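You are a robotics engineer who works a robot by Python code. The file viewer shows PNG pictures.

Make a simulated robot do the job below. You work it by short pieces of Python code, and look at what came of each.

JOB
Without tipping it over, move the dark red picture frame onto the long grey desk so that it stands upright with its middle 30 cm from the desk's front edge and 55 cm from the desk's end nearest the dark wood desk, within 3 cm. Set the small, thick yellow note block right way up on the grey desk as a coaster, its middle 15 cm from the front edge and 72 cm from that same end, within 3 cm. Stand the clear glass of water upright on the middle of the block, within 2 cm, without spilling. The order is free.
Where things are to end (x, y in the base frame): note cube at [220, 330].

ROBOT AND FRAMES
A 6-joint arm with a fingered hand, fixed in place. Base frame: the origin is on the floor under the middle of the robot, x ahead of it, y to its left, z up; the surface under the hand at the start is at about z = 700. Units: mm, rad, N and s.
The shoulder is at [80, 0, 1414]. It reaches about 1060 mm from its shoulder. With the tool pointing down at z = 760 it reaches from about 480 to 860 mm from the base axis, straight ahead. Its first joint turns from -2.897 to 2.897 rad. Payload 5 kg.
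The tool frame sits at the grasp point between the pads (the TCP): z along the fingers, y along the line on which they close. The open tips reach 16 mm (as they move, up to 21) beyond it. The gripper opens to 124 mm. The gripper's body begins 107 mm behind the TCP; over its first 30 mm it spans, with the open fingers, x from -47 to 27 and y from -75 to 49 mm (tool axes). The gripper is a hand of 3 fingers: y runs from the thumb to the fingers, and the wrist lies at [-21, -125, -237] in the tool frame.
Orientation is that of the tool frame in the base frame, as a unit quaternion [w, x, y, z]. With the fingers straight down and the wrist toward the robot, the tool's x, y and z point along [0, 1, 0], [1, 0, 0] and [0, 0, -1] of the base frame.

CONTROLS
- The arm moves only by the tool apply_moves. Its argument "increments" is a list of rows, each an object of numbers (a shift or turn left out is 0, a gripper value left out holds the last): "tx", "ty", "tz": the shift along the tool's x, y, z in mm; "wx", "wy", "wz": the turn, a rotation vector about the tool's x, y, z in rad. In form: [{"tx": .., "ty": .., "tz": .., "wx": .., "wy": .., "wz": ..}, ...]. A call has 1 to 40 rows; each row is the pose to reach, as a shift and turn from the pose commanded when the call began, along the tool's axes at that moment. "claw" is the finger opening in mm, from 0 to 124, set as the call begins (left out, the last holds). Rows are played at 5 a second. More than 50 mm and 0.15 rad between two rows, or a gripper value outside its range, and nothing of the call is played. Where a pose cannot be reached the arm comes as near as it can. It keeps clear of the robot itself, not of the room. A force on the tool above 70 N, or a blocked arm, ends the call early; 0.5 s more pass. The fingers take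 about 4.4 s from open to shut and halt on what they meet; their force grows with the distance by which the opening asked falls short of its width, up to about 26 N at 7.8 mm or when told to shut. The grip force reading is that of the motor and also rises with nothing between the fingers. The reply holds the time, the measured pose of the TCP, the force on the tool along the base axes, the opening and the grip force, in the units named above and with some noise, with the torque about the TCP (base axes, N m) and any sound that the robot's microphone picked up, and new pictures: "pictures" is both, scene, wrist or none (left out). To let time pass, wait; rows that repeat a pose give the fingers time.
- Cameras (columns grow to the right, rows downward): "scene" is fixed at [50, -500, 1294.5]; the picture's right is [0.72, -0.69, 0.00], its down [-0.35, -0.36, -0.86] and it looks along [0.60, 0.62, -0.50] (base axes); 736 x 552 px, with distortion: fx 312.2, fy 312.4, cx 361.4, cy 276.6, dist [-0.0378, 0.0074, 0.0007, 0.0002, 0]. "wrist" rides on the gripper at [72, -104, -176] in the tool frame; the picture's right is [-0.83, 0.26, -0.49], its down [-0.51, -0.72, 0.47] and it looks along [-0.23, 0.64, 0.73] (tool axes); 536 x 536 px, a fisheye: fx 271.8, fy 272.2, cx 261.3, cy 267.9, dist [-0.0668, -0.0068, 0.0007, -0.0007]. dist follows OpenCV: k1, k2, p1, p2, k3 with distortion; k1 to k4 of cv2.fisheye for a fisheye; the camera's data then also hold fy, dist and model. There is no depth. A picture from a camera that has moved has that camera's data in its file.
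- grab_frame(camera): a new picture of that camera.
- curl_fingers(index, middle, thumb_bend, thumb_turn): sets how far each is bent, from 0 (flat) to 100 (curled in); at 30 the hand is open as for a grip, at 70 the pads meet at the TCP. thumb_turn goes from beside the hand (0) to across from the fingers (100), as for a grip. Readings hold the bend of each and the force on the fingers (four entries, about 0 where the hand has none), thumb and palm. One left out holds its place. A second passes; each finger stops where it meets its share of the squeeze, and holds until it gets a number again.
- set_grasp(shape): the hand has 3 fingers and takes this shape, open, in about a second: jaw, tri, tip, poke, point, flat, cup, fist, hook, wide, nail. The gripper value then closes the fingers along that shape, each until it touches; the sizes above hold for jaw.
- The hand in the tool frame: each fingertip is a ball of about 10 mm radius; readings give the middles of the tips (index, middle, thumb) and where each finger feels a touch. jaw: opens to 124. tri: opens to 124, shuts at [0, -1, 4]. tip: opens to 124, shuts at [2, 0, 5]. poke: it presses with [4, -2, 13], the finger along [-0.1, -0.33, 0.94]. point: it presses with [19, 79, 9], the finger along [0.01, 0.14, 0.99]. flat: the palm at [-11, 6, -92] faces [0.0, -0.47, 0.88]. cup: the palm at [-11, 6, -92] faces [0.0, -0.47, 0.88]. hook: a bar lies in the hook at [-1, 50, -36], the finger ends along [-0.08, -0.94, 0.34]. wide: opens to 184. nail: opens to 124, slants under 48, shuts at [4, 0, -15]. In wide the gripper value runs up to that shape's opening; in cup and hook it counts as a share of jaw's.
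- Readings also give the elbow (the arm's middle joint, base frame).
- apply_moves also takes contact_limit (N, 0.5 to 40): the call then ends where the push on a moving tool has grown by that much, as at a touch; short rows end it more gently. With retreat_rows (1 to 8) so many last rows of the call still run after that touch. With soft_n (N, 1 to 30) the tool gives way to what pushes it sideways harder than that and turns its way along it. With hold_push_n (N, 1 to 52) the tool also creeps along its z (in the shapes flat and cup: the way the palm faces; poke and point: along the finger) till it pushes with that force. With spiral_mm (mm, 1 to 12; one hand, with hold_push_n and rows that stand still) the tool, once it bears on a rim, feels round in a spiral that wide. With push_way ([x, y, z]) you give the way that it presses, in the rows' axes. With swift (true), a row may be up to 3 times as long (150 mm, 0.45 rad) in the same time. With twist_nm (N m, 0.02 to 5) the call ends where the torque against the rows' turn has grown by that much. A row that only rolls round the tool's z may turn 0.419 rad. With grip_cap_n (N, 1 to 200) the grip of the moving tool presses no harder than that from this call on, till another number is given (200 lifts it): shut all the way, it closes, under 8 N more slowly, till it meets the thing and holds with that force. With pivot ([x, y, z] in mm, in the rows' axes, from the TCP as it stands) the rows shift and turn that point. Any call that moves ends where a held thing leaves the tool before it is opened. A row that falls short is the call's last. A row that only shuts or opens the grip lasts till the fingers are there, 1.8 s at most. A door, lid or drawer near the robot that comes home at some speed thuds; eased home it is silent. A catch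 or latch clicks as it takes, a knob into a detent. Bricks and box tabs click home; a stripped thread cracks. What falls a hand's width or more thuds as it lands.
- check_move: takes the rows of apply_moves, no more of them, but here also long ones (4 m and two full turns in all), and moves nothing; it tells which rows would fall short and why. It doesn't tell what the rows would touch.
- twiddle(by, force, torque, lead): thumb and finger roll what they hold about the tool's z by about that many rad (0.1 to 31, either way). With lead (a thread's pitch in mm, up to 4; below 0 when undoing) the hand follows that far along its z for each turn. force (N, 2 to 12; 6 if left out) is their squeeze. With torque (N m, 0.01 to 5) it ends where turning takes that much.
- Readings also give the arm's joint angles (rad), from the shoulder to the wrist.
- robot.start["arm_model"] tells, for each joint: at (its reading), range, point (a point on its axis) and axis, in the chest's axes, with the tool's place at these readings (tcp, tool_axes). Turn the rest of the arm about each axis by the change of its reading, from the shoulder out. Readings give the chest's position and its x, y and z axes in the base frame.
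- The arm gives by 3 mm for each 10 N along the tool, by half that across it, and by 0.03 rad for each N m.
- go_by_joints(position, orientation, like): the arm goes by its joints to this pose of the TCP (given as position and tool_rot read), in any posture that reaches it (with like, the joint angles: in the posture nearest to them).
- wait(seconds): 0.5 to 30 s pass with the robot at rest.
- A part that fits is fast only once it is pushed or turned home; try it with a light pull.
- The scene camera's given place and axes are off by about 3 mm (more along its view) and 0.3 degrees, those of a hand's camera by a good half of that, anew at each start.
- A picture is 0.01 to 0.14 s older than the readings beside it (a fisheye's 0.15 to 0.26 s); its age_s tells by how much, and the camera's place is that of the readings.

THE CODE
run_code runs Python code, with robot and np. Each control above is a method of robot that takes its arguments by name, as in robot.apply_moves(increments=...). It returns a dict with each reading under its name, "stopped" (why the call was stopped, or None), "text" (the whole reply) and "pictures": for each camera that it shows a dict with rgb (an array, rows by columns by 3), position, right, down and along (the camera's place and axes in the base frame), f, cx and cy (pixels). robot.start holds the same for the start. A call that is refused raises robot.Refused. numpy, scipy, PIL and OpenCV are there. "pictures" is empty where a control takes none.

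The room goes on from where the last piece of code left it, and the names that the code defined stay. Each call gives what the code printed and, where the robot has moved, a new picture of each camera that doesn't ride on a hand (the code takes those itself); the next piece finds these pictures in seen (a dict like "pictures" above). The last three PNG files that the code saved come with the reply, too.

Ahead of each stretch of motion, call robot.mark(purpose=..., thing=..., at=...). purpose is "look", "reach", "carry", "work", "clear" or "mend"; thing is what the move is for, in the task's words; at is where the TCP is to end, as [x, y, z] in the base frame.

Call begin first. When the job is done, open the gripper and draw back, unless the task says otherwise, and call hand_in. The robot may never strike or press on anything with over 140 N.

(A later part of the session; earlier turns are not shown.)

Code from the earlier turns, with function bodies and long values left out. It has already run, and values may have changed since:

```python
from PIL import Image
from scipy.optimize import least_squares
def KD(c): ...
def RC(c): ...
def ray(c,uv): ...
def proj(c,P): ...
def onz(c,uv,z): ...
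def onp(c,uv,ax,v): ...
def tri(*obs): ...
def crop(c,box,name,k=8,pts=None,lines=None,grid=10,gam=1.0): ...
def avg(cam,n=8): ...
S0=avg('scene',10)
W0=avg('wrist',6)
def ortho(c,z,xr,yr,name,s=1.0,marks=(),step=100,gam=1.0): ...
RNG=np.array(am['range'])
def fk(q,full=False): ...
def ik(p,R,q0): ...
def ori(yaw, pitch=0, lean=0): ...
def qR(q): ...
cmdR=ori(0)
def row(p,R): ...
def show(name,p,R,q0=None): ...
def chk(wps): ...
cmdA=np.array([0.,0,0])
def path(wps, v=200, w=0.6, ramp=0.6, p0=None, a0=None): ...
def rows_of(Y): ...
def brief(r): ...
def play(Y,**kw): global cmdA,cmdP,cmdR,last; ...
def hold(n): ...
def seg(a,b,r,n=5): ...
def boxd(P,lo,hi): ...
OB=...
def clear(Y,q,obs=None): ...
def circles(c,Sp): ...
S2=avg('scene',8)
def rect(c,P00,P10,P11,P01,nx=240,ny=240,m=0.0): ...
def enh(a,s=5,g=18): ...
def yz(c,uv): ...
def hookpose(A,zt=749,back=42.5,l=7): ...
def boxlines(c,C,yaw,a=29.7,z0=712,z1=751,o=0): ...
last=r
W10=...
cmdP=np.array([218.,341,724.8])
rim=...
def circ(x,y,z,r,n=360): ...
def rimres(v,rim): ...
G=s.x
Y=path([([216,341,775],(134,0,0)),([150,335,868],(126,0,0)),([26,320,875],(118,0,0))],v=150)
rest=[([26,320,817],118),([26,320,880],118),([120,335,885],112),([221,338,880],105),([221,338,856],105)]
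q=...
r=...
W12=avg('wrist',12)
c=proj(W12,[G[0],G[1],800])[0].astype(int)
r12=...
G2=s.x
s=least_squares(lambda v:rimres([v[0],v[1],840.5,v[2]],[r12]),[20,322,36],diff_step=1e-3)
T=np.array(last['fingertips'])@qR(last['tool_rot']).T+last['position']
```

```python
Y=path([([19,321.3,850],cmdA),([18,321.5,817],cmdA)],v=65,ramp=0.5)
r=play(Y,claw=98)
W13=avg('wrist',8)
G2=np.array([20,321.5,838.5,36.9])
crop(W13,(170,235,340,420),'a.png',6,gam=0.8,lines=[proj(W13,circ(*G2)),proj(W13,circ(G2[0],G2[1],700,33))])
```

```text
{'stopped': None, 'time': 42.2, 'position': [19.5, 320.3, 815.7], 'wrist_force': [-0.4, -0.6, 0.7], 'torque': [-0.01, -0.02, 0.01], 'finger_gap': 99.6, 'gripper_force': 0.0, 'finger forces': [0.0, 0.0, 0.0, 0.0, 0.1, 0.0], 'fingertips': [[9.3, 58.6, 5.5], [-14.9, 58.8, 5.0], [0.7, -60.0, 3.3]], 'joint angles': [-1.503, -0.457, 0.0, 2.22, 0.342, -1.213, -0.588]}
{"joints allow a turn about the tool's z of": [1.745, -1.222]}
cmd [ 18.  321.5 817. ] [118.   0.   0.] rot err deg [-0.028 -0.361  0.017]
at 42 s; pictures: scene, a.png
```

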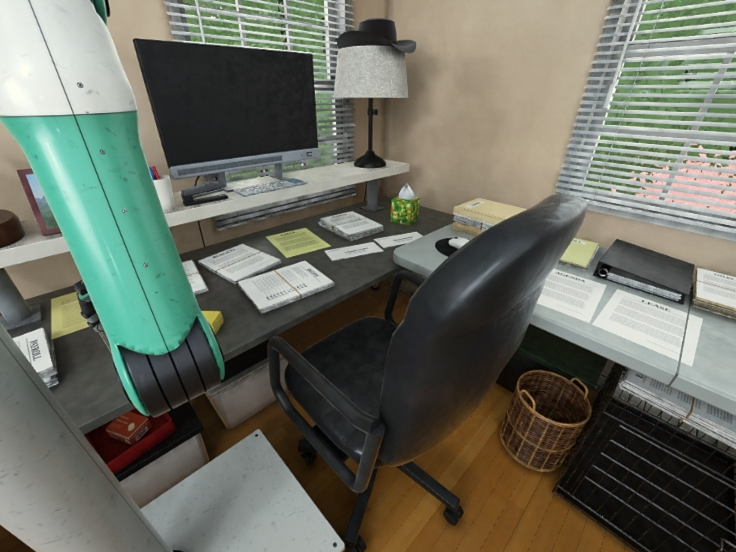

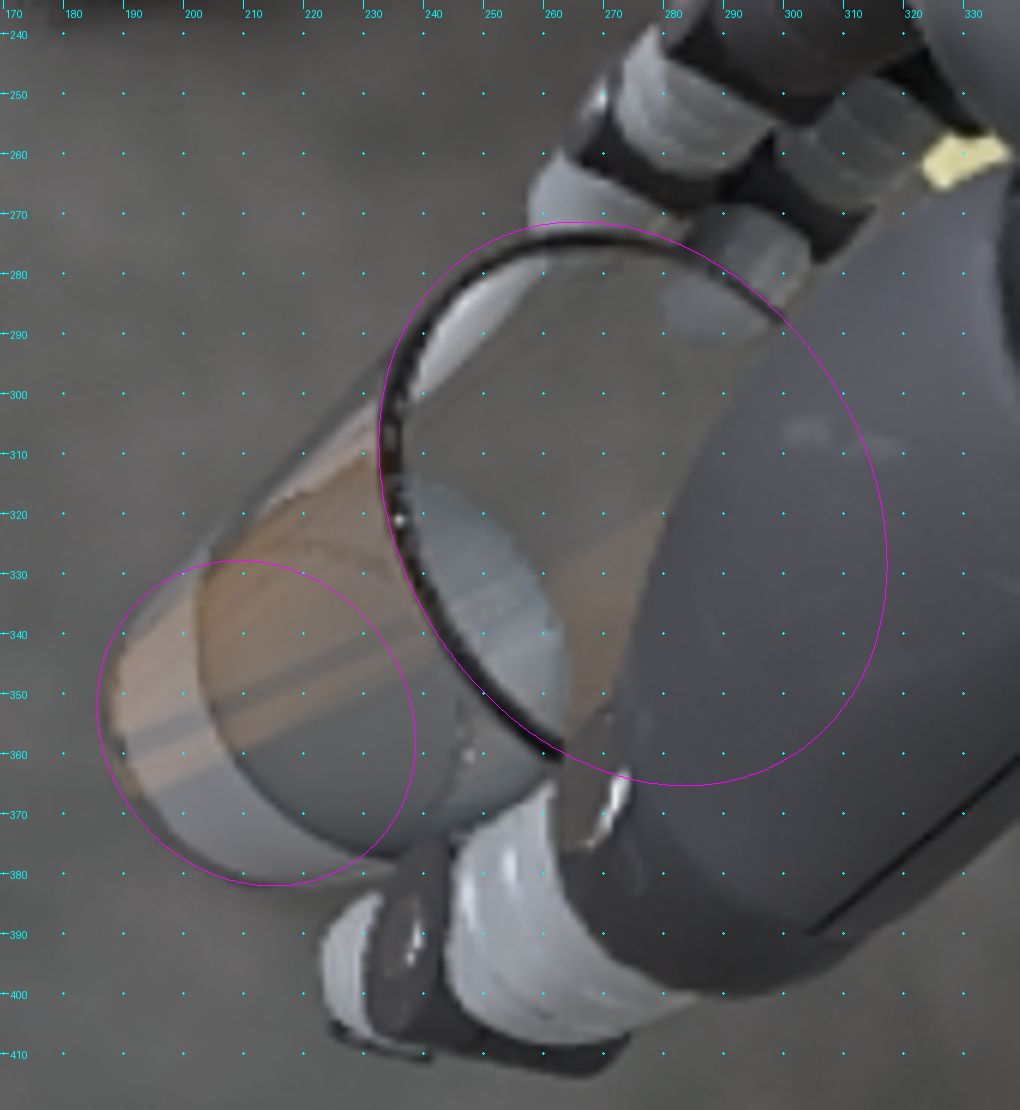

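```python
r=play(hold(2),claw=0,grip_cap_n=6)
if r['finger_gap']>60 and r['gripper_force']>2:
    r=play(hold(1),grip_cap_n=14)
W14=avg('wrist',8)
crop(W14,(170,235,340,420),'a.png',6,gam=0.8,lines=[proj(W14,circ(*G2)),proj(W14,circ(G2[0],G2[1],700,33))])
```

```text
{'stopped': None, 'time': 44.7, 'position': [19.4, 320.5, 815.6], 'wrist_force': [0.1, 0.5, -0.3], 'torque': [0.09, 0.03, -0.02], 'finger_gap': 65.1, 'gripper_force': 6.1, 'finger forces': [3.8, 1.4, 0.0, 0.0, 5.2, 0.1], 'fingertips': [[8.3, 40.5, 4.8], [-15.4, 42.1, 4.7], [-0.3, -45.7, 4.0]], 'joint angles': [-1.503, -0.459, 0.0, 2.218, 0.344, -1.211, -0.59]}
{'mean force': [-0.05, 0.4, -0.11], 'touch': [[6.6, 33.3, 4.6], [-13.1, 33.6, 4.9], [-1.5, -36.3, 3.4]], "joints allow a turn about the tool's z of": [1.745, -1.222]}
cmd [ 18.  321.5 817. ] [118.   0.   0.] rot err deg [ 0.055 -0.222  0.017]
{'stopped': None, 'time': 45.3, 'position': [19.2, 320.4, 815.4], 'wrist_force': [-0.9, -0.4, -0.1], 'torque': [0.05, 0.04, 0.07], 'finger_gap': 64.0, 'gripper_force': 14.0, 'finger forces': [8.9, 4.3, 0.1, 0.1, 12.8, 0.0], 'fingertips': [[9.5, 40.1, 4.9], [-16.5, 40.7, 4.6], [0.2, -45.2, 4.6]], 'joint angles': [-1.503, -0.459, 0.0, 2.218, 0.344, -1.21, -0.59]}
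{'mean force': [-0.93, 0.37, -0.27], 'touch': [[5.8, 34.3, 5.7], [-13.1, 34.3, 5.0], [-0.9, -37.2, 2.0]], "joints allow a turn about the tool's z of": [1.745, -1.222]}
cmd [ 18.  321.5 817. ] [118.   0.   0.] rot err deg [ 0.055 -0.222  0.128]
at 45 s; pictures: scene, a.png
```

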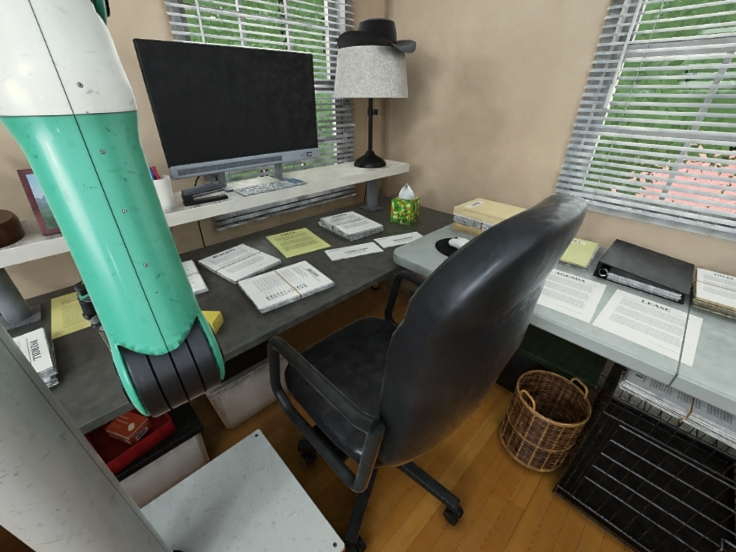

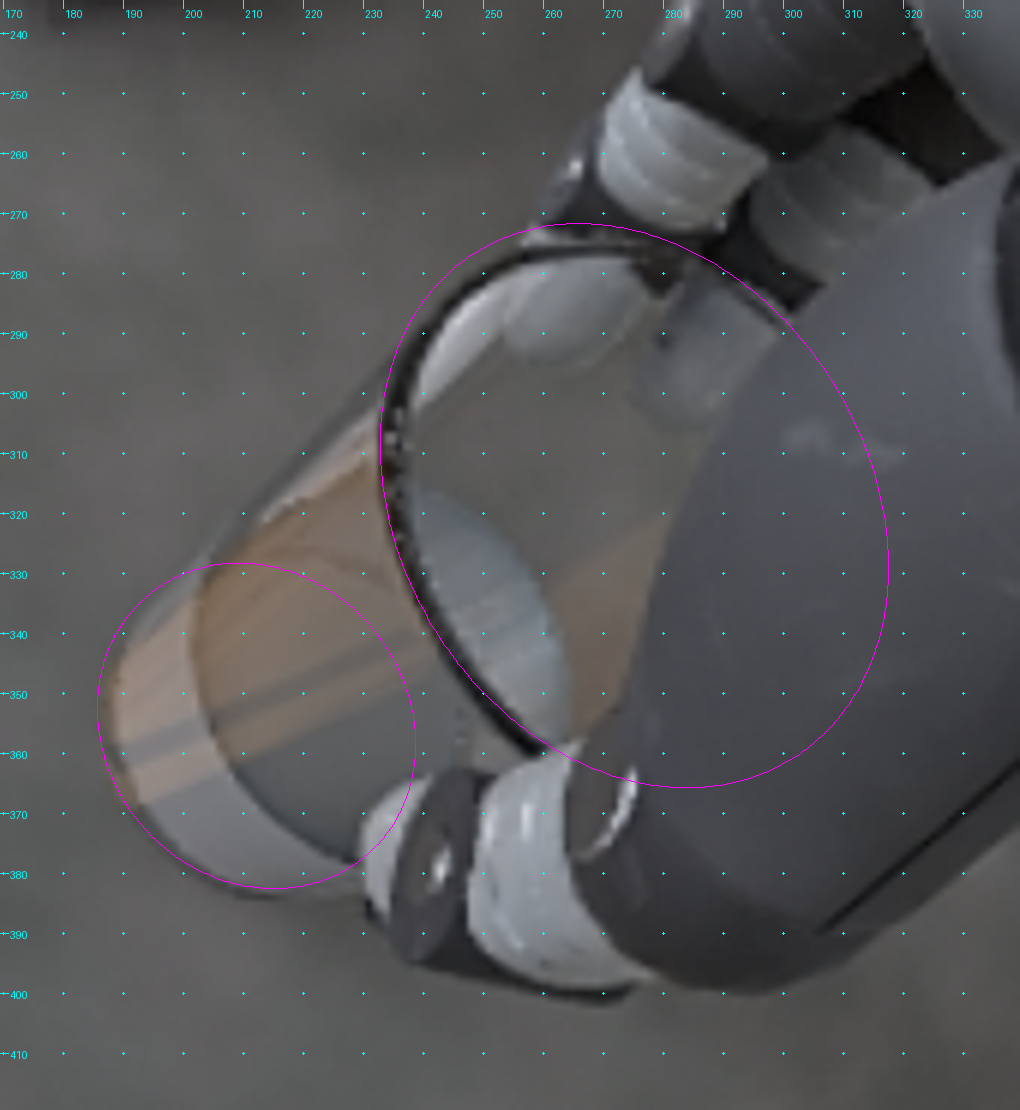

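```python
robot.mark(purpose='carry',thing='clear glass of water',at=[219,339,856])
Y=path([([20,321.7,840],cmdA),([50,324,876],(117,0,0))],v=70,ramp=0.6)
r=play(Y)
W15=avg('wrist',8)
crop(W15,(170,235,340,420),'a.png',6,gam=0.8,lines=[proj(W14,circ(*G2)),proj(W14,circ(G2[0],G2[1],700,33))])
Image.fromarray(W15['rgb'].astype(np.uint8)).resize((1072,1072),Image.LANCZOS).save('w.png')
```

```text
{'stopped': None, 'time': 47.5, 'position': [49.4, 323.6, 875.8], 'wrist_force': [-0.1, 0.5, -4.3], 'torque': [0.0, 0.0, -0.02], 'finger_gap': 63.0, 'gripper_force': 13.8, 'finger forces': [9.0, 4.4, 0.0, 0.0, 14.3, 0.1], 'fingertips': [[9.1, 39.0, 5.4], [-16.5, 40.7, 4.6], [0.3, -44.5, 3.3]], 'joint angles': [-1.365, -0.412, 0.0, 2.351, 0.394, -1.422, -0.632]}
{'touch': [[6.2, 33.0, 4.4], [-12.7, 33.3, 5.0], [0.1, -37.2, 2.2]], "joints allow a turn about the tool's z of": [1.745, -0.873]}
cmd [ 50. 324. 876.] [117.   0.   0.] rot err deg [-0.027  0.111  0.072]
at 48 s; pictures: scene, a.png, w.png
```

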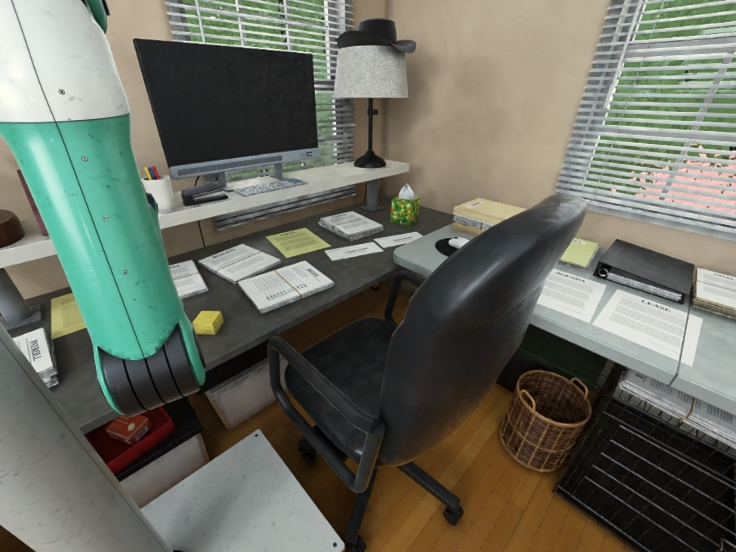

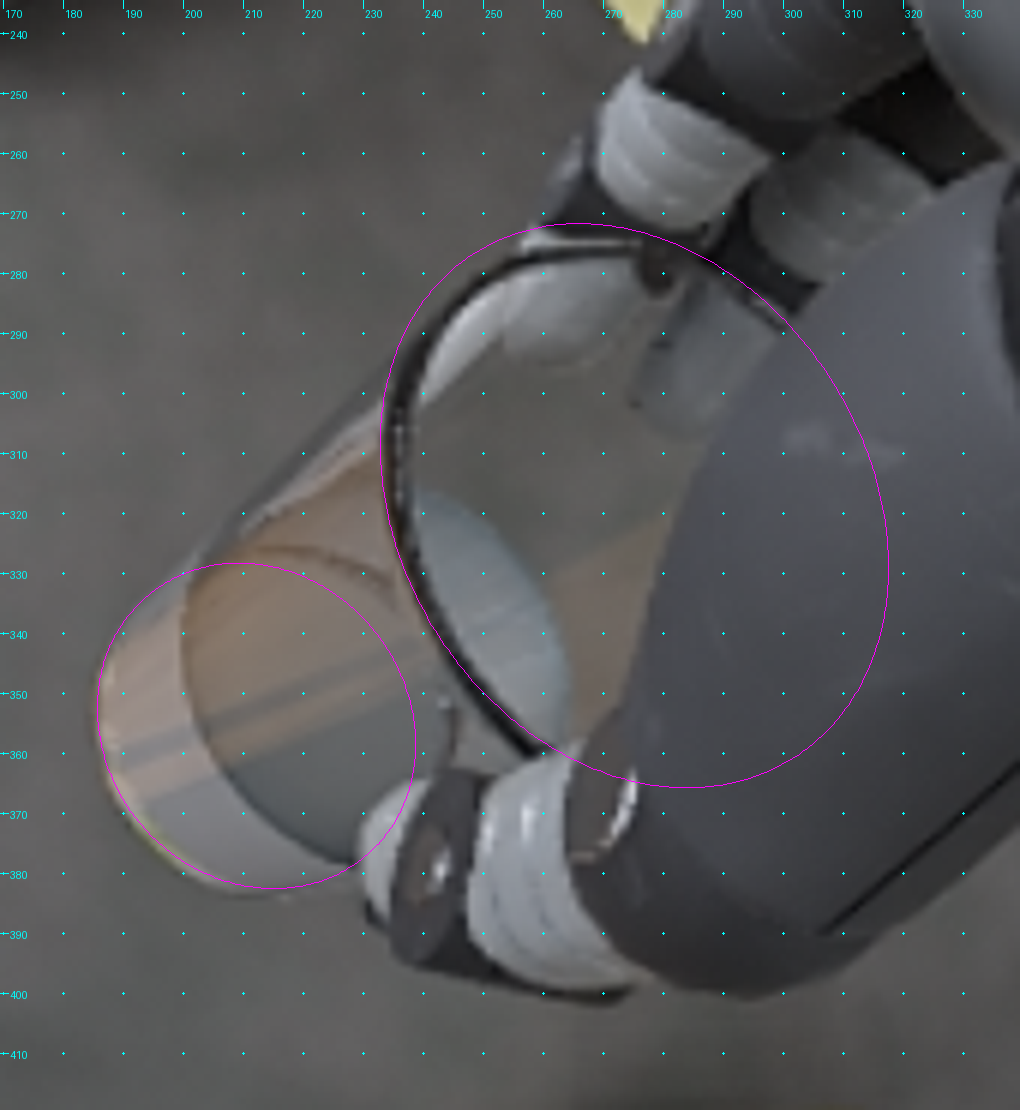

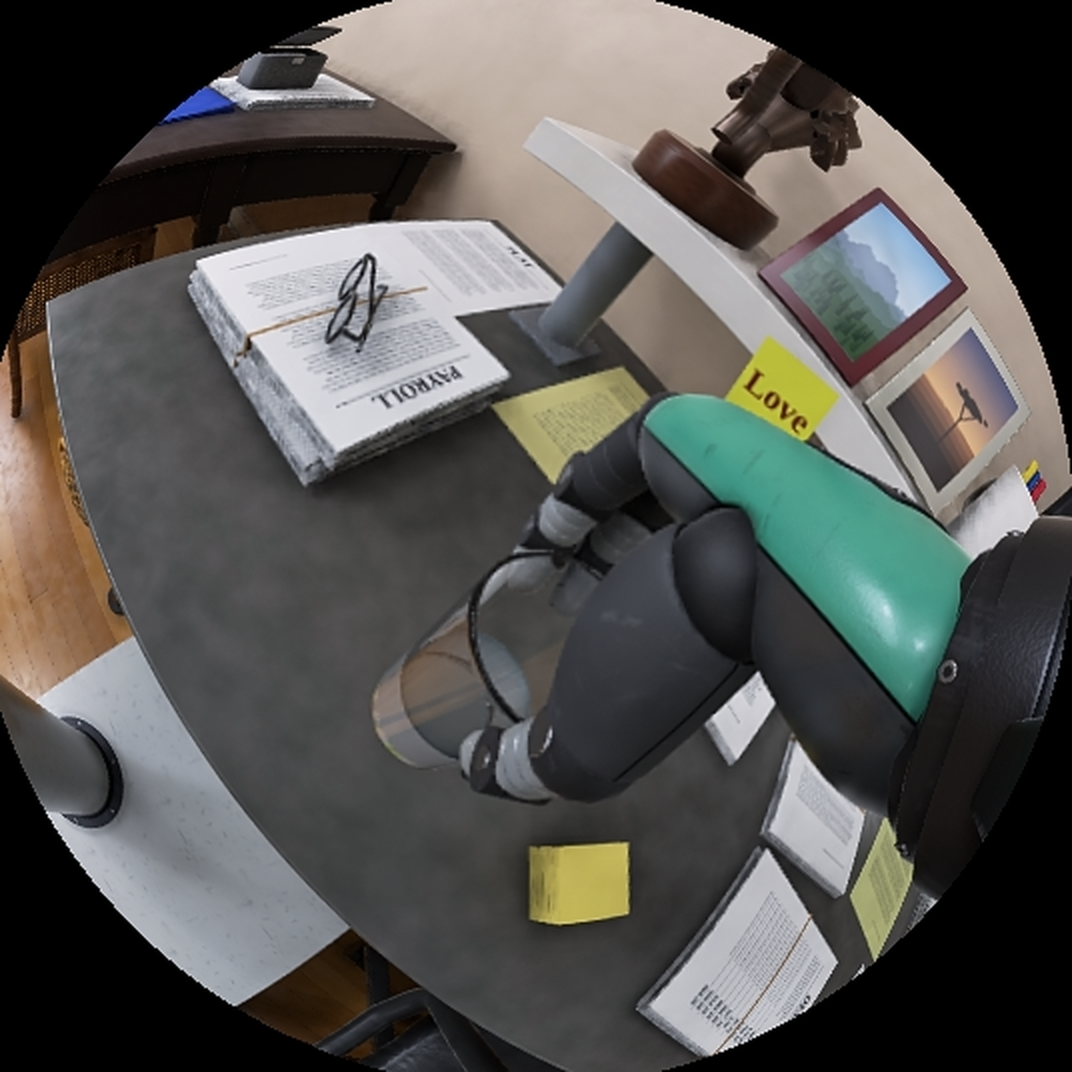

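```python
print('block top',np.mean([onz(W15,u,739.5) for u in [(280.5,423),(314.7,420.3),(314.7,457),(280,462.3)]],0))
Y=path([([170,335,879],(111,0,0)),([221,339.5,869],(108,0,0))],v=95,ramp=0.8)
print(robot.check_move(increments=rows_of(Y))['text'])
r=play(Y)
W16=avg('wrist',8); S16=avg('scene',8)
crop(W16,(150,260,320,430),'a.png',6,gam=0.8,lines=boxlines(W16,[221,338],135,z0=700,z1=739.5)+[proj(W16,circ(221,338,753,32))])
crop(S16,(160,240,260,350),'b.png',9,gam=0.8)
```

```text
block top [223.373 340.771 739.5  ]
every row is in reach
fingertips at the last pose, as now bent (base frame): [[200.0, 374.0, 864.0], [224.0, 383.0, 864.0], [235.0, 296.0, 866.0]]
{'stopped': None, 'time': 50.5, 'position': [221.9, 339.5, 868.8], 'wrist_force': [1.3, -0.1, -4.8], 'torque': [0.02, 0.04, -0.02], 'finger_gap': 63.2, 'gripper_force': 14.2, 'finger forces': [9.0, 4.3, 0.1, 0.0, 14.1, 0.0], 'fingertips': [[9.1, 39.0, 5.4], [-16.5, 40.7, 4.6], [0.3, -44.5, 3.3]], 'joint angles': [-0.848, -0.216, 0.0, 2.189, 0.545, -1.602, -0.913]}
{'touch': [[5.6, 32.0, 4.9], [-13.0, 34.6, 4.9], [0.3, -36.9, 2.9]], "joints allow a turn about the tool's z of": [2.094, -0.698]}
cmd [221.  339.5 869. ] [108.   0.   0.] rot err deg [-0.131  0.095 -0.168]
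at 51 s; pictures: scene, a.png, b.png
```

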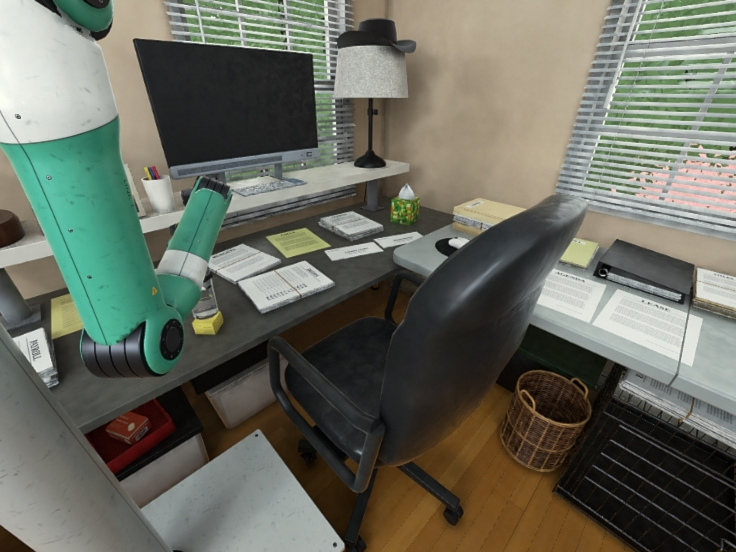

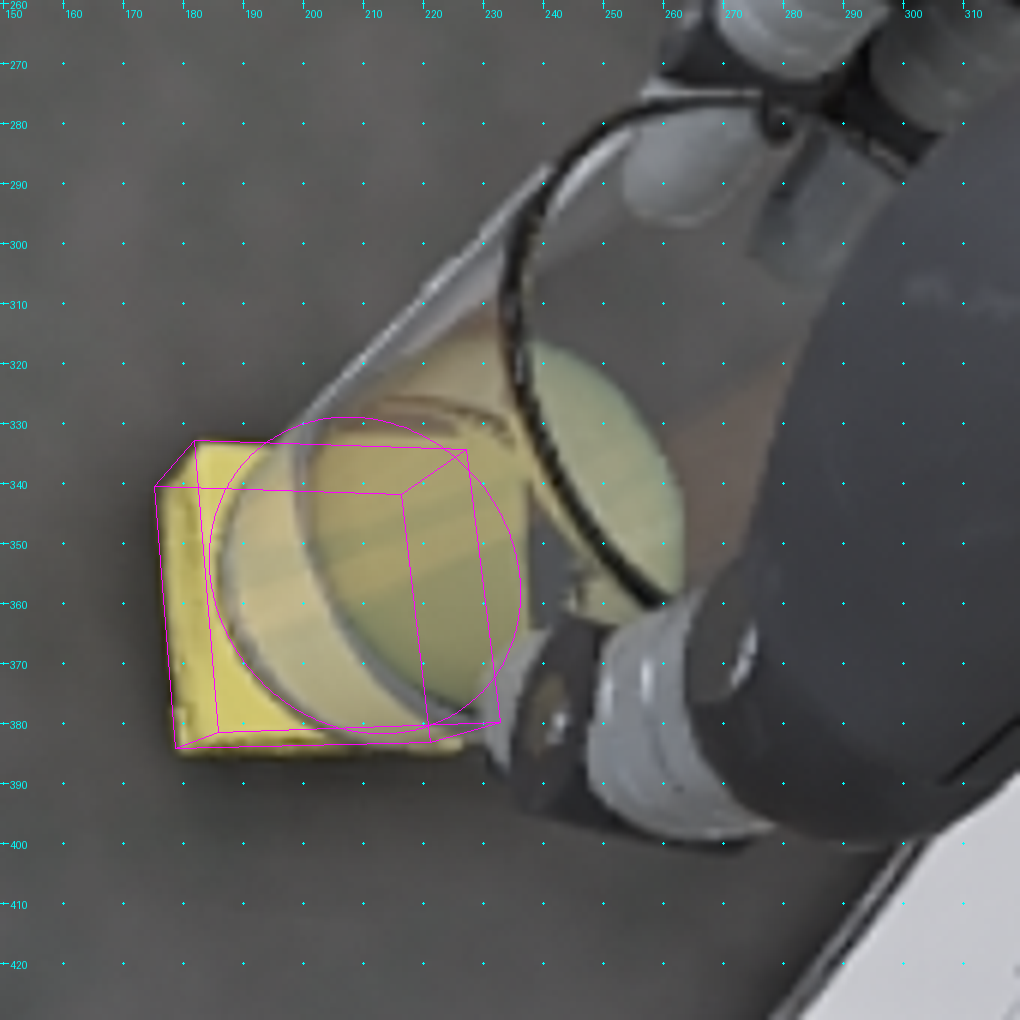

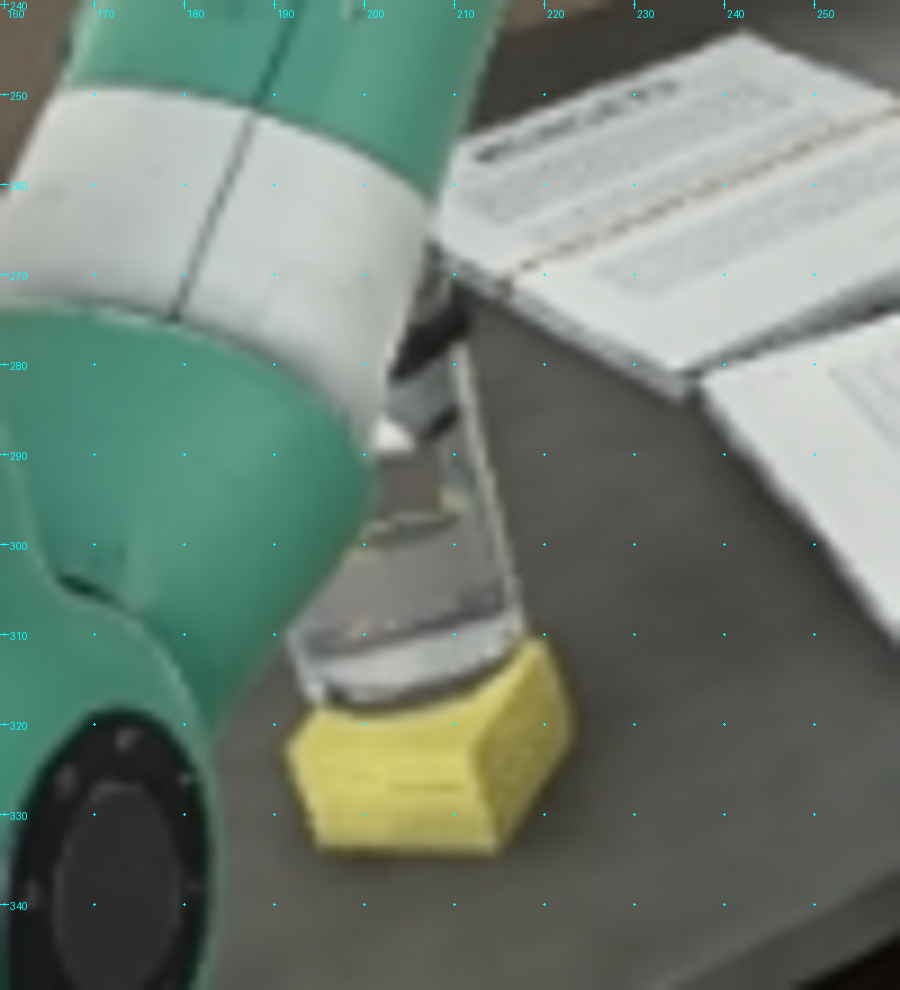

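```python
Y=np.array([np.r_[221,339,z,cmdA] for z in (866,863,860.5,858.5,857.5,856.5,855.5,854.5,853.5,852.5,851.5)])
r=play(Y,contact_limit=4.5)
cmdP[:2]=[221,339]
W17=avg('wrist',4)
crop(W17,(150,260,320,430),'a.png',6,gam=0.8)
```

```text
STOPPED time: 53.0
position: [221.5, 339.3, 855.9]
tool_rot: [0.0, -0.155, 0.988, -0.002]
wrist_force: [-1.2, -0.5, -3.0]
torque: [0.01, 0.01, -0.02]
finger_gap: 63.2
gripper_force: 13.9
shape: jaw
bend: [51.0, 50.0, 49.0, 100.0]
finger forces: [8.9, 4.4, 0.0, 0.1, 14.3, 0.1]
fingertips: [[9.1, 39.0, 5.4], [-16.3, 40.0, 5.5], [0.3, -44.5, 3.3]]
touch: [[5.9, 32.8, 4.6], [-13.0, 33.4, 4.1], [0.4, -37.7, 3.0]]
joint angles: [-0.85, -0.227, 0.0, 2.162, 0.541, -1.571, -0.93]
elbow: [47.2, -44.8, 1001.0]
joints allow a turn about the tool's z of: [2.094, -0.698]
chest position: [-1.0, 0.6, 1412.8]
chest axes: [[1.0, 0.0, 0.0], [0.0, 1.0, 0.0], [0.0, 0.0, 1.0]]
stopped in row 10: the force on the tool changed by as much as was asked; the commanded pose now lies on the row's line, as far along as the tool got
{'stopped': "stopped in row 10: the force on the tool changed by as much as was asked; the commanded pose now lies on the row's line, as far along as the tool got", 'time': 53.0, 'position': [221.5, 339.3, 855.9], 'wrist_force': [-1.2, -0.5, -3.0], 'torque': [0.01, 0.01, -0.02], 'finger_gap': 63.2, 'gripper_force': 13.9, 'finger forces': [8.9, 4.4, 0.0, 0.1, 14.3, 0.1], 'fingertips': [[9.1, 39.0, 5.4], [-16.3, 40.0, 5.5], [0.3, -44.5, 3.3]], 'joint angles': [-0.85, -0.227, 0.0, 2.162, 0.541, -1.571, -0.93]}
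{'touch': [[5.9, 32.8, 4.6], [-13.0, 33.4, 4.1], [0.4, -37.7, 3.0]], "joints allow a turn about the tool's z of": [2.094, -0.698], 'stopped in row 10': "the force on the tool changed by as much as was asked; the commanded pose now lies on the row's line, as far along as the tool got"}
cmd [221.5 339.3 855.9] [108.   0.   0.] rot err deg [-0.226 -0.036 -0.168]
at 53 s; pictures: scene, a.png
```

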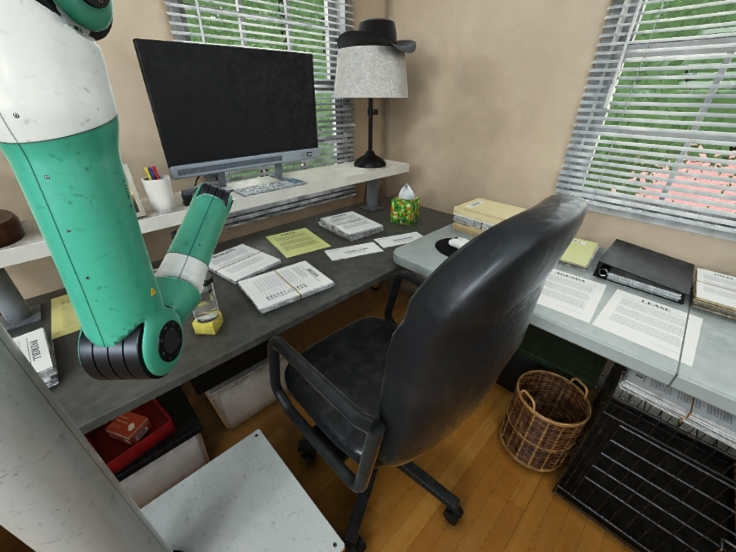

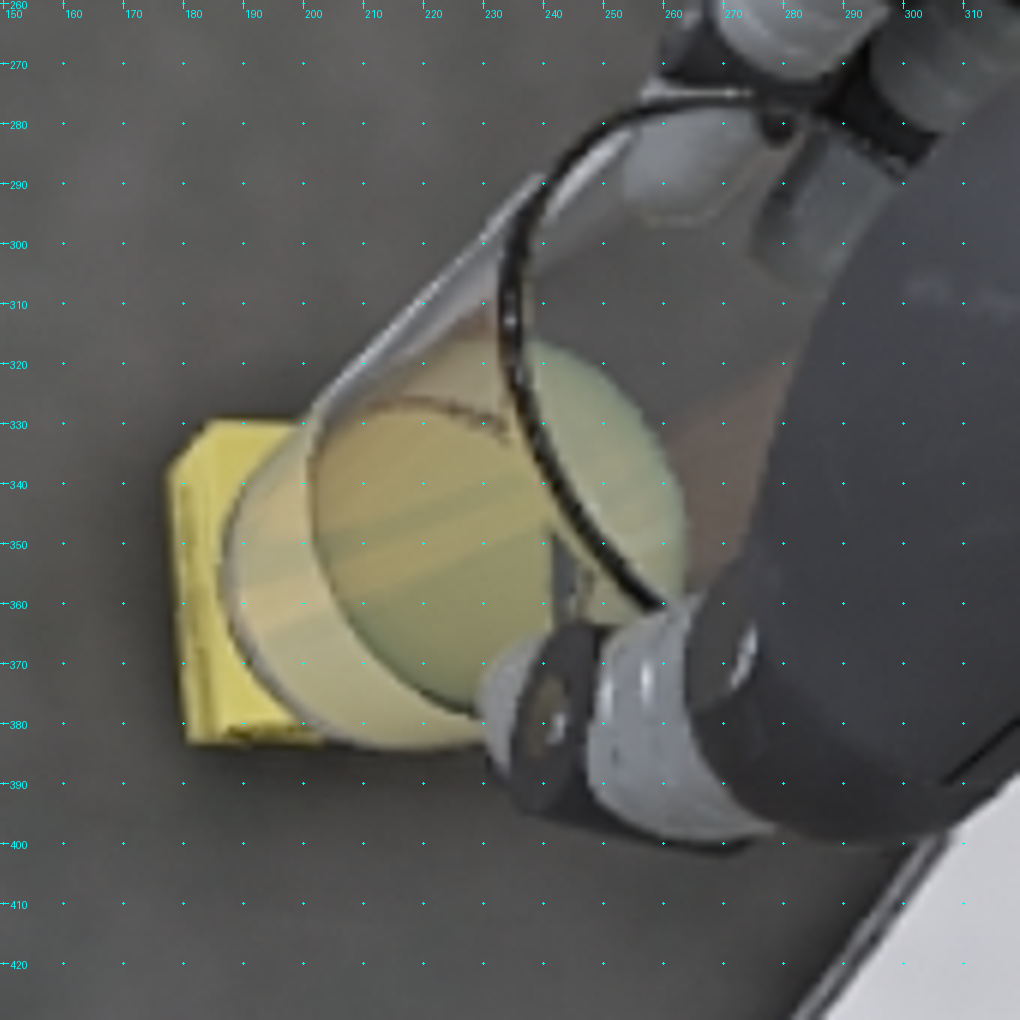

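```python
W17=avg('wrist',14)
Image.fromarray(W17['rgb'].astype(np.uint8)).resize((1072,1072),Image.LANCZOS).save('w.png')
c=proj(W17,[15,665,1060])[0].astype(int); print(c)
crop(W17,(c[0]-100,max(0,c[1]-80),c[0]+90,c[1]+110),'a.png',6,gam=0.8)
```

```text
[335  38]
at 53 s; pictures: w.png, a.png
```

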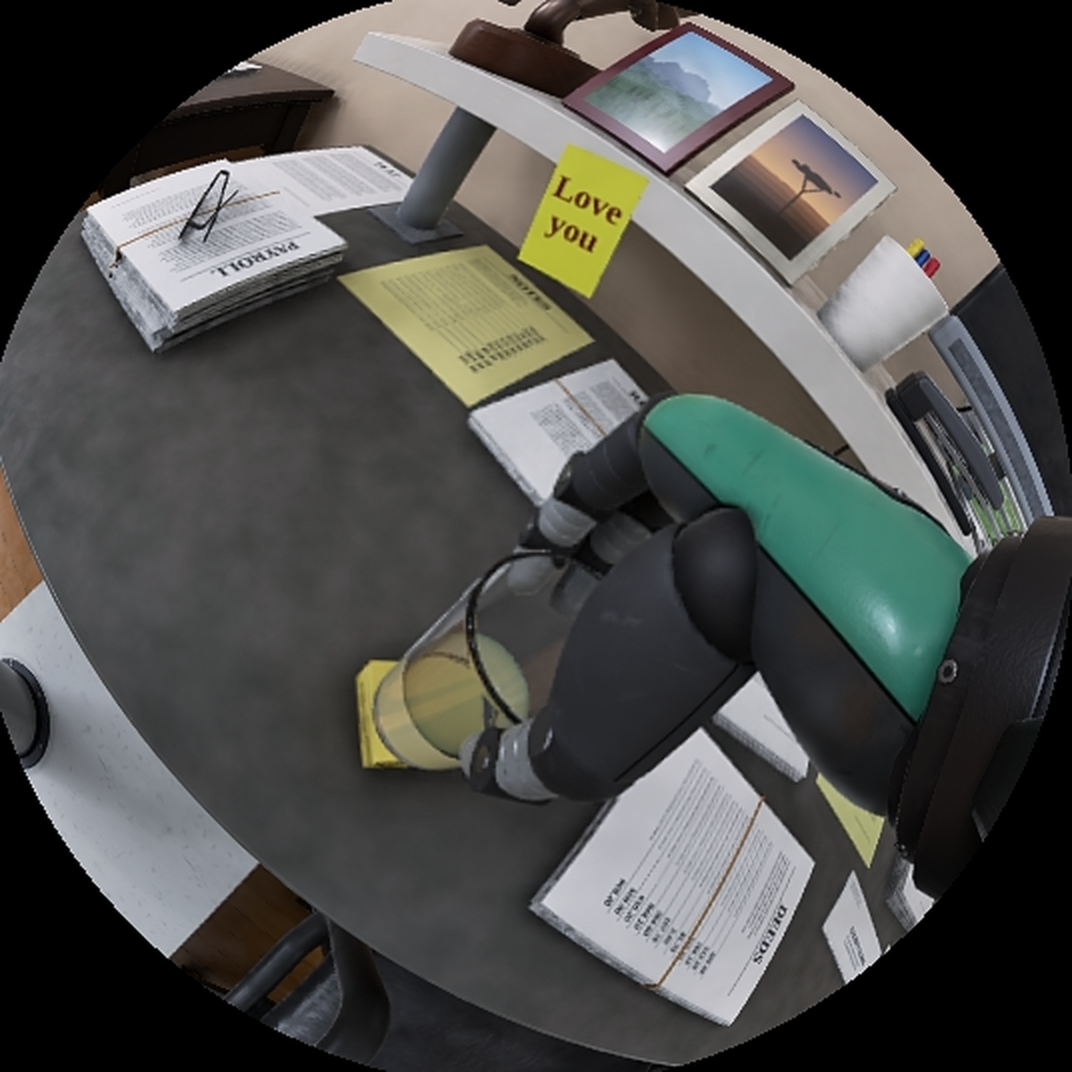

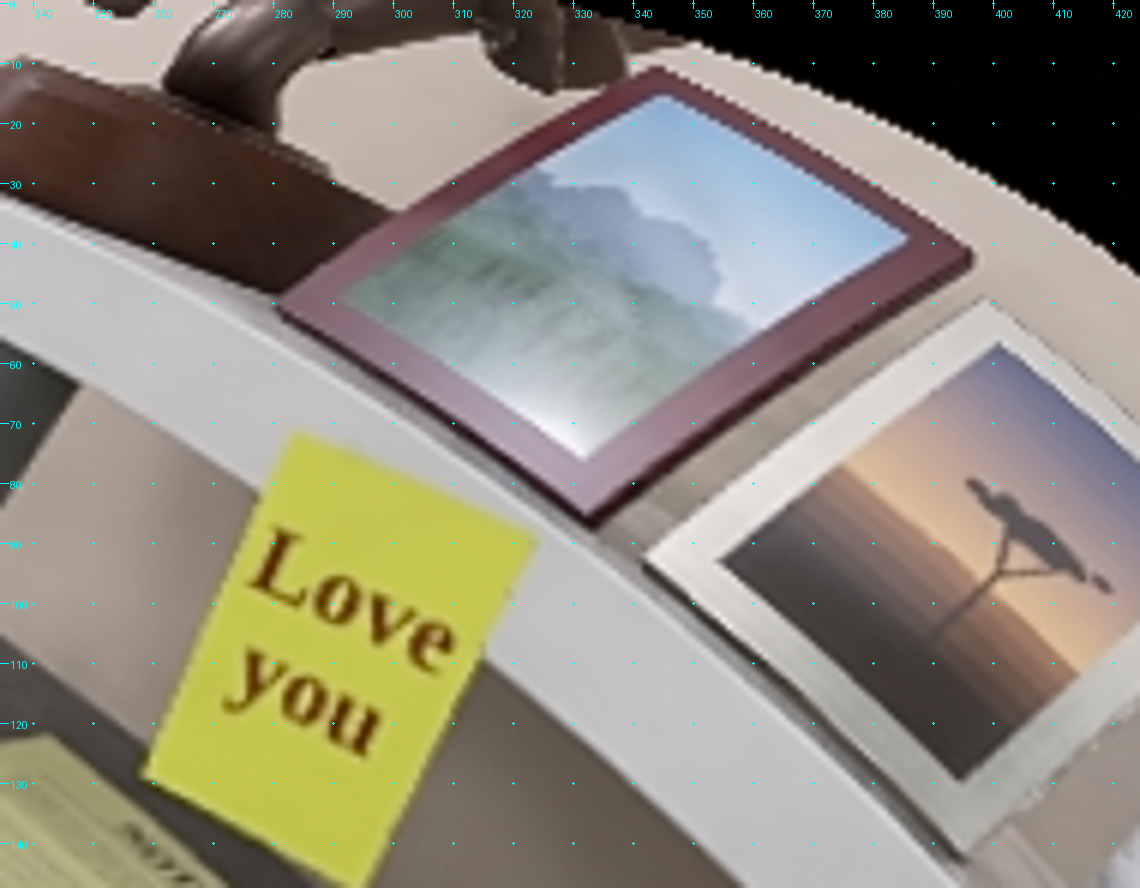

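```python
FO={'BL':[(S0,(42.7,234.7)),(W12,(391,146)),(W17,(280.5,49.5))],'BR':[(S0,(96.8,225.2)),(W12,(435.7,204.8)),(W17,(332.7,84))],
'TR':[(S0,(74.3,163.5)),(W12,(493.5,157)),(W17,(396.3,40.5))],'TL':[(S0,(16.2,169.6)),(W12,(451,104)),(W17,(343.7,10))],
'iBL':[(S0,(47,229)),(W12,(402,147.7)),(W17,(291.5,48.7)),(W10,(409.7,78.7))],'iBR':[(S0,(88.5,221.5)),(W12,(437.3,193.7)),(W17,(332,76)),(W10,(443.7,110))],
'iTR':[(S0,(69.6,169.2)),(W12,(485,153.3)),(W17,(386.3,39))],'iTL':[(S0,(25,174.2)),(W12,(452.5,112)),(W17,(344.7,15))],
'2BL':[(S0,(103,223)),(W12,(441.7,213.3)),(W17,(341.5,92))],'2TL':[(S0,(81.3,168.2)),(W12,(493,166.7)),(W17,(398.7,49))],'2TR':[(S0,(126.6,163.2)),(W12,(521,220))],
'statue':[(W12,(424,94.5)),(W17,(326,15))]}
F={}
for k,o in FO.items():
    P,e=tri(*o); F[k]=P; print(k,P.round(1),np.round(e,1), tri(*o[1:])[0].round(1) if len(o)>2 else '')
ex=F['BR']-F['BL']+F['TR']-F['TL']; up=F['TL']-F['BL']+F['TR']-F['BR']
print('w',np.linalg.norm(ex)/2,'h',np.linalg.norm(up)/2,'yaw',np.degrees(np.arctan2(ex[1],ex[0])),'tilt',np.degrees(np.arccos(up[2]/np.linalg.norm(up))))
```

```text
BL [-47.2 655.  981.9] [2.1 3.  0.5] [-54.2 670.3 980.2]
BR [ 72.5 638.8 981.8] [2.6 3.  0.8] [ 69.  648.4 981.3]
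TR [  83.   710.  1142.5] [2.5 2.3 1.4] [  79.8  716.  1143.6]
TL [ -38.1  727.  1142.1] [2.2 2.5 0.6] [ -44.1  741.6 1144.9]
iBL [-34.  663.6 993.2] [2.3 2.9 0.2 0.5] [-39.6 674.  993.4]
iBR [ 59.4 654.3 992.1] [1.9 2.1 1.  0.9] [ 56.8 660.5 992.3]
iTR [  68.   709.6 1129.7] [2.4 2.5 0.8] [  64.7  719.1 1131.5]
iTL [ -25.4  719.2 1129.4] [2.  2.4 0.7] [ -30.6  732.2 1131.7]
2BL [ 89.8 648.6 980.3] [2.  2.2 1. ] [ 87.2 653.7 979.9]
2TL [  95.4  712.4 1128.4] [2.  2.1 0.8] [  93.   719.8 1130. ]
2TR [ 210.2  712.7 1128.2] [1.5 2. ] 
statue [-110.6  839.7 1122.4] [0.4 0.4] 
w 121.52349678774273 h 175.96324424030578 yaw -7.8595773765117265 tilt 24.241206791250352
at 53 s; pictures: none, as the robot has not moved
```

```python
RNG0=RNG.copy(); RNG[5,0]=-2.6
for pi in (-24,-18,-12):
  for ln in (-50,-35,-20,0,20,35,50):
    out=[]
    for p,yw in (([20,738,1175],81),([20,716,1113],81),([35,555,1125],84),([50,510,840],88)):
        q,e=ik(np.array(p,float),ori(yw,pi,ln),np.array([-1.6,0.6,0,1.5,0,-1.6,0])); out.append((round(q[5],2),round(e)))
    print(pi,ln,[float(o[0]) for o in out],max(o[1] for o in out))
RNG[:]=RNG0
```

```text
-24 -50 [-1.8, -1.79, -2.08, -1.64] 0
-24 -35 [-1.86, -1.85, -2.19, -1.68] 0
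-24 -20 [-1.91, -1.9, -2.27, -1.7] 0
-24 0 [-1.94, -1.92, -2.3, -1.69] 0
-24 20 [-1.91, -1.88, -2.22, -1.65] 0
-24 35 [-1.84, -1.79, -2.11, -1.59] 0
-24 50 [-1.72, -1.67, -1.95, -1.52] 0
-18 -50 [-1.78, -1.76, -2.02, -1.58] 0
-18 -35 [-1.84, -1.83, -2.13, -1.61] 0
-18 -20 [-1.89, -1.87, -2.21, -1.62] 0
-18 0 [-1.92, -1.89, -2.24, -1.6] 0
-18 20 [-1.87, -1.83, -2.16, -1.56] 0
-18 35 [-1.79, -1.74, -2.04, -1.51] 0
-18 50 [-1.66, -1.61, -1.88, -1.45] 0
-12 -50 [-1.74, -1.72, -1.96, -1.53] 0
-12 -35 [-1.81, -1.78, -2.06, -1.53] 0
-12 -20 [-1.86, -1.83, -2.14, -1.52] 0
-12 0 [-1.88, -1.84, -2.17, -1.5] 0
-12 20 [-1.83, -1.77, -2.09, -1.45] 0
-12 35 [-1.73, -1.67, -1.96, -1.42] 0
-12 50 [-1.6, -1.54, -1.8, -1.38] 0
at 53 s; pictures: none, as the robot has not moved
```

```python
RF=ori(81.5,-24,0)   # x: left along frame, y: back normal, z: down along frame
FTOP=np.array([20,723,1143.]) # middle of top front edge
def handS(gap):
    g=gap/2+10; k=0.62*g+33.5
    return np.array(seg([9,g,5],[13,k,-35],11.5)+seg([-16,g,5],[-20,k,-35],11.5)+seg([13,k,-35],[13,55,-85],14)+seg([-20,k,-35],[-22,55,-85],14)
     +seg([0,-g,3],[0,-g*.55-28,-50],12)+seg([0,-g*.55-28,-50],[0,-55,-110],18)+seg([8,45,-92],[-5,-40,-140],22)+seg([-15,45,-92],[-21,-40,-140],22)+seg([-21,-55,-145],[-21,-125,-237],42)+seg([-21,-85,-185],[72,-104,-176],24))
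I3=np.eye(3);Z3=np.zeros(3)
OBS={'shelf':(Z3,I3,[-400,637,927],[1515,900,976]),'monitor':(Z3,I3,[270,740,1030],[1050,840,1500]),'glass':(Z3,I3,[183,300,700],[259,376,880]),
'love':(Z3,I3,[0,620,836],[100,640,968]),'cup':(Z3,I3,[225,650,970],[320,750,1130]),'statue':(Z3,I3,[-330,690,970],[-95,880,1400]),'wall':(Z3,I3,[-900,930,0],[1500,1000,2500]),
'frame':(FTOP,RF,[-63,0,0],[63,13,178]),'frame2':(np.array([152,715,1129.]),ori(90,-24,0),[-59,0,0],[59,13,165]),'chair':(Z3,I3,[330,-400,500],[900,-120,1150])}
def clear2(Y,q,gap,skip=()):
    res={k:1e9 for k in OBS if k not in skip};q6=[];emax=0;gaps=np.broadcast_to(gap,len(Y))
    for y,g in zip(Y,gaps):
        H=handS(g);R=ori(*y[3:]); q,e=ik(y[:3],R,q); pts=fk(q,True)[2]; emax=max(e,emax); q6.append(q[5])
        Sp=np.vstack([np.c_[H[:,:3]@R.T+y[:3],H[:,3]],seg(pts[3],pts[5],50,10),seg(pts[1],pts[3],60,10)])
        for k in res:
            o,Ro,lo,hi=OBS[k]; res[k]=min(res[k],np.min(boxd((Sp[:,:3]-o)@Ro,lo,hi)-Sp[:,3]))
    print(len(Y),'rows; clearance',{k:round(v) for k,v in res.items()},'min q6 %.2f ikerr %.1f'%(min(q6),emax)); return q
AG=(81.5,-23,38); RG=ori(*AG)
PG=FTOP+RF@[0,7,32]-RG@[-2,-1,4.5]; print('grasp',PG)
PH=PG+RF@[-12,0,-62]; print('hover',PH)
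p0=cmdP+[0,0,-0.7]
Y=path([([219,343,905],(108,0,0)),([150,500,1055],(95,5,22)),([70,650,1180],(86,-5,36)),(PH,AG)],v=170,p0=p0)
q=clear2(Y,np.array(last['joint angles']),96); print(q,robot.check_move(increments=rows_of(Y))['text'])
Y2=path([(PG,AG)],v=60,p0=PH,a0=AG); clear2(Y2,q,50); clear2(Y2[-1:],q,12)
```

```text
grasp [  20.615  719.032 1114.926]
hover [  36.21   742.199 1171.566]
21 rows; clearance {'shelf': 95, 'monitor': 55, 'glass': 3, 'love': 104, 'cup': 60, 'statue': 109, 'wall': 98, 'frame': 6, 'frame2': 23, 'chair': 214} min q6 -1.85 ikerr 0.0
[-1.408  0.936  0.     1.251  0.534 -1.799  0.556] every row is in reach
fingertips at the last pose, as now bent (base frame): [[32.0, 779.0, 1158.0], [50.0, 772.0, 1143.0], [28.0, 700.0, 1187.0]]
9 rows; clearance {'shelf': 101, 'monitor': 55, 'glass': 220, 'love': 148, 'cup': 100, 'statue': 97, 'wall': 101, 'frame': 15, 'frame2': 35, 'chair': 310} min q6 -1.80 ikerr 0.0
1 rows; clearance {'shelf': 108, 'monitor': 82, 'glass': 220, 'love': 143, 'cup': 100, 'statue': 96, 'wall': 124, 'frame': -4, 'frame2': 28, 'chair': 310} min q6 -1.76 ikerr 0.0
at 53 s; pictures: scene
```

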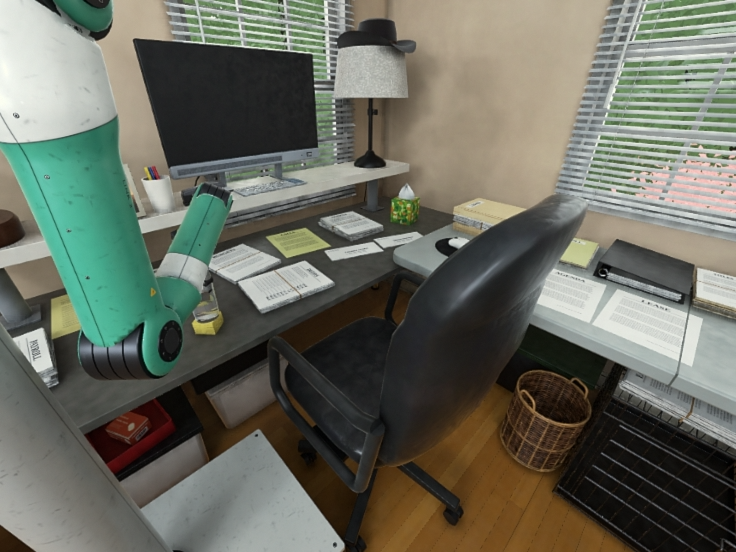

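```python
P,e=tri((S2,(317.5,148)),(W0,(160.5,87))); print('monitor BR',P,e)
print('monitor TL',onp(S2,(133,38),1,P[1]),'BL',onp(S2,(169,178),1,P[1]),'TR',onp(S2,(312,54),1,P[1]))
print('monitor BL tri',tri((S16,(169,167)),(W17,(475,156))))
PH=PG+RF@[-14,0,-66]
Y=path([([220,341,912],(108,0,0)),([155,490,1060],(95,6,22)),([72,645,1196],(86,-3,36)),(PH,AG)],v=170,p0=p0)
gaps=np.r_[[100]*4,np.maximum(100-5*np.arange(len(Y)-4),60)]
q=clear2(Y,np.array(last['joint angles']),100); clear2(Y[3:],np.array(last['joint angles']),100); print(q,robot.check_move(increments=rows_of(Y))['text']); print(Y.round())
```

```text
monitor BR [ 980.503  761.863 1087.856] [0.26170965987837463, 0.6019111256317989]
monitor TL [ 338.832  761.863 1456.022] BL [ 328.917  761.863 1053.81 ] TR [ 981.068  761.863 1454.774]
monitor BL tri (array([ 335.396,  765.073, 1089.992]), [1.3237528458992784, 2.0924413724336755])
22 rows; clearance {'shelf': 106, 'monitor': 52, 'glass': 6, 'love': 115, 'cup': 65, 'statue': 111, 'wall': 96, 'frame': 23, 'frame2': 38, 'chair': 213} min q6 -1.86 ikerr 0.0
19 rows; clearance {'shelf': 106, 'monitor': 52, 'glass': 41, 'love': 115, 'cup': 65, 'statue': 111, 'wall': 96, 'frame': 23, 'frame2': 38, 'chair': 213} min q6 -1.86 ikerr 0.0
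[-1.405  0.945  0.     1.244  0.536 -1.801  0.555] every row is in reach
fingertips at the last pose, as now bent (base frame): [[34.0, 781.0, 1161.0], [53.0, 773.0, 1147.0], [30.0, 702.0, 1191.0]]
[[ 221.  339.  858.  108.    0.    0.]
 [ 221.  339.  874.  108.    0.    0.]
 [ 220.  341.  904.  108.    0.    0.]
 [ 217.  347.  936.  108.    0.    1.]
 [ 210.  365.  962.  106.    1.    4.]
 [ 200.  388.  983.  104.    2.    7.]
 [ 190.  413. 1002.  101.    4.   11.]
 [ 179.  438. 1020.   99.    5.   15.]
 [ 168.  463. 1038.   97.    6.   19.]
 [ 157.  487. 1057.   95.    6.   22.]
 [ 146.  508. 1079.   94.    6.   24.]
 [ 135.  528. 1103.   92.    5.   26.]
 [ 123.  548. 1126.   91.    4.   29.]
 [ 112.  568. 1150.   90.    3.   31.]
 [  99.  589. 1171.   89.    2.   33.]
 [  86.  614. 1188.   88.   -0.   35.]
 [  73.  642. 1196.   86.   -3.   36.]
 [  61.  673. 1195.   85.   -7.   37.]
 [  51.  702. 1189.   83.  -13.   38.]
 [  43.  728. 1182.   82.  -19.   38.]
 [  39.  741. 1176.   82.  -22.   38.]
 [  38.  744. 1175.   82.  -23.   38.]]
at 53 s; pictures: scene
```

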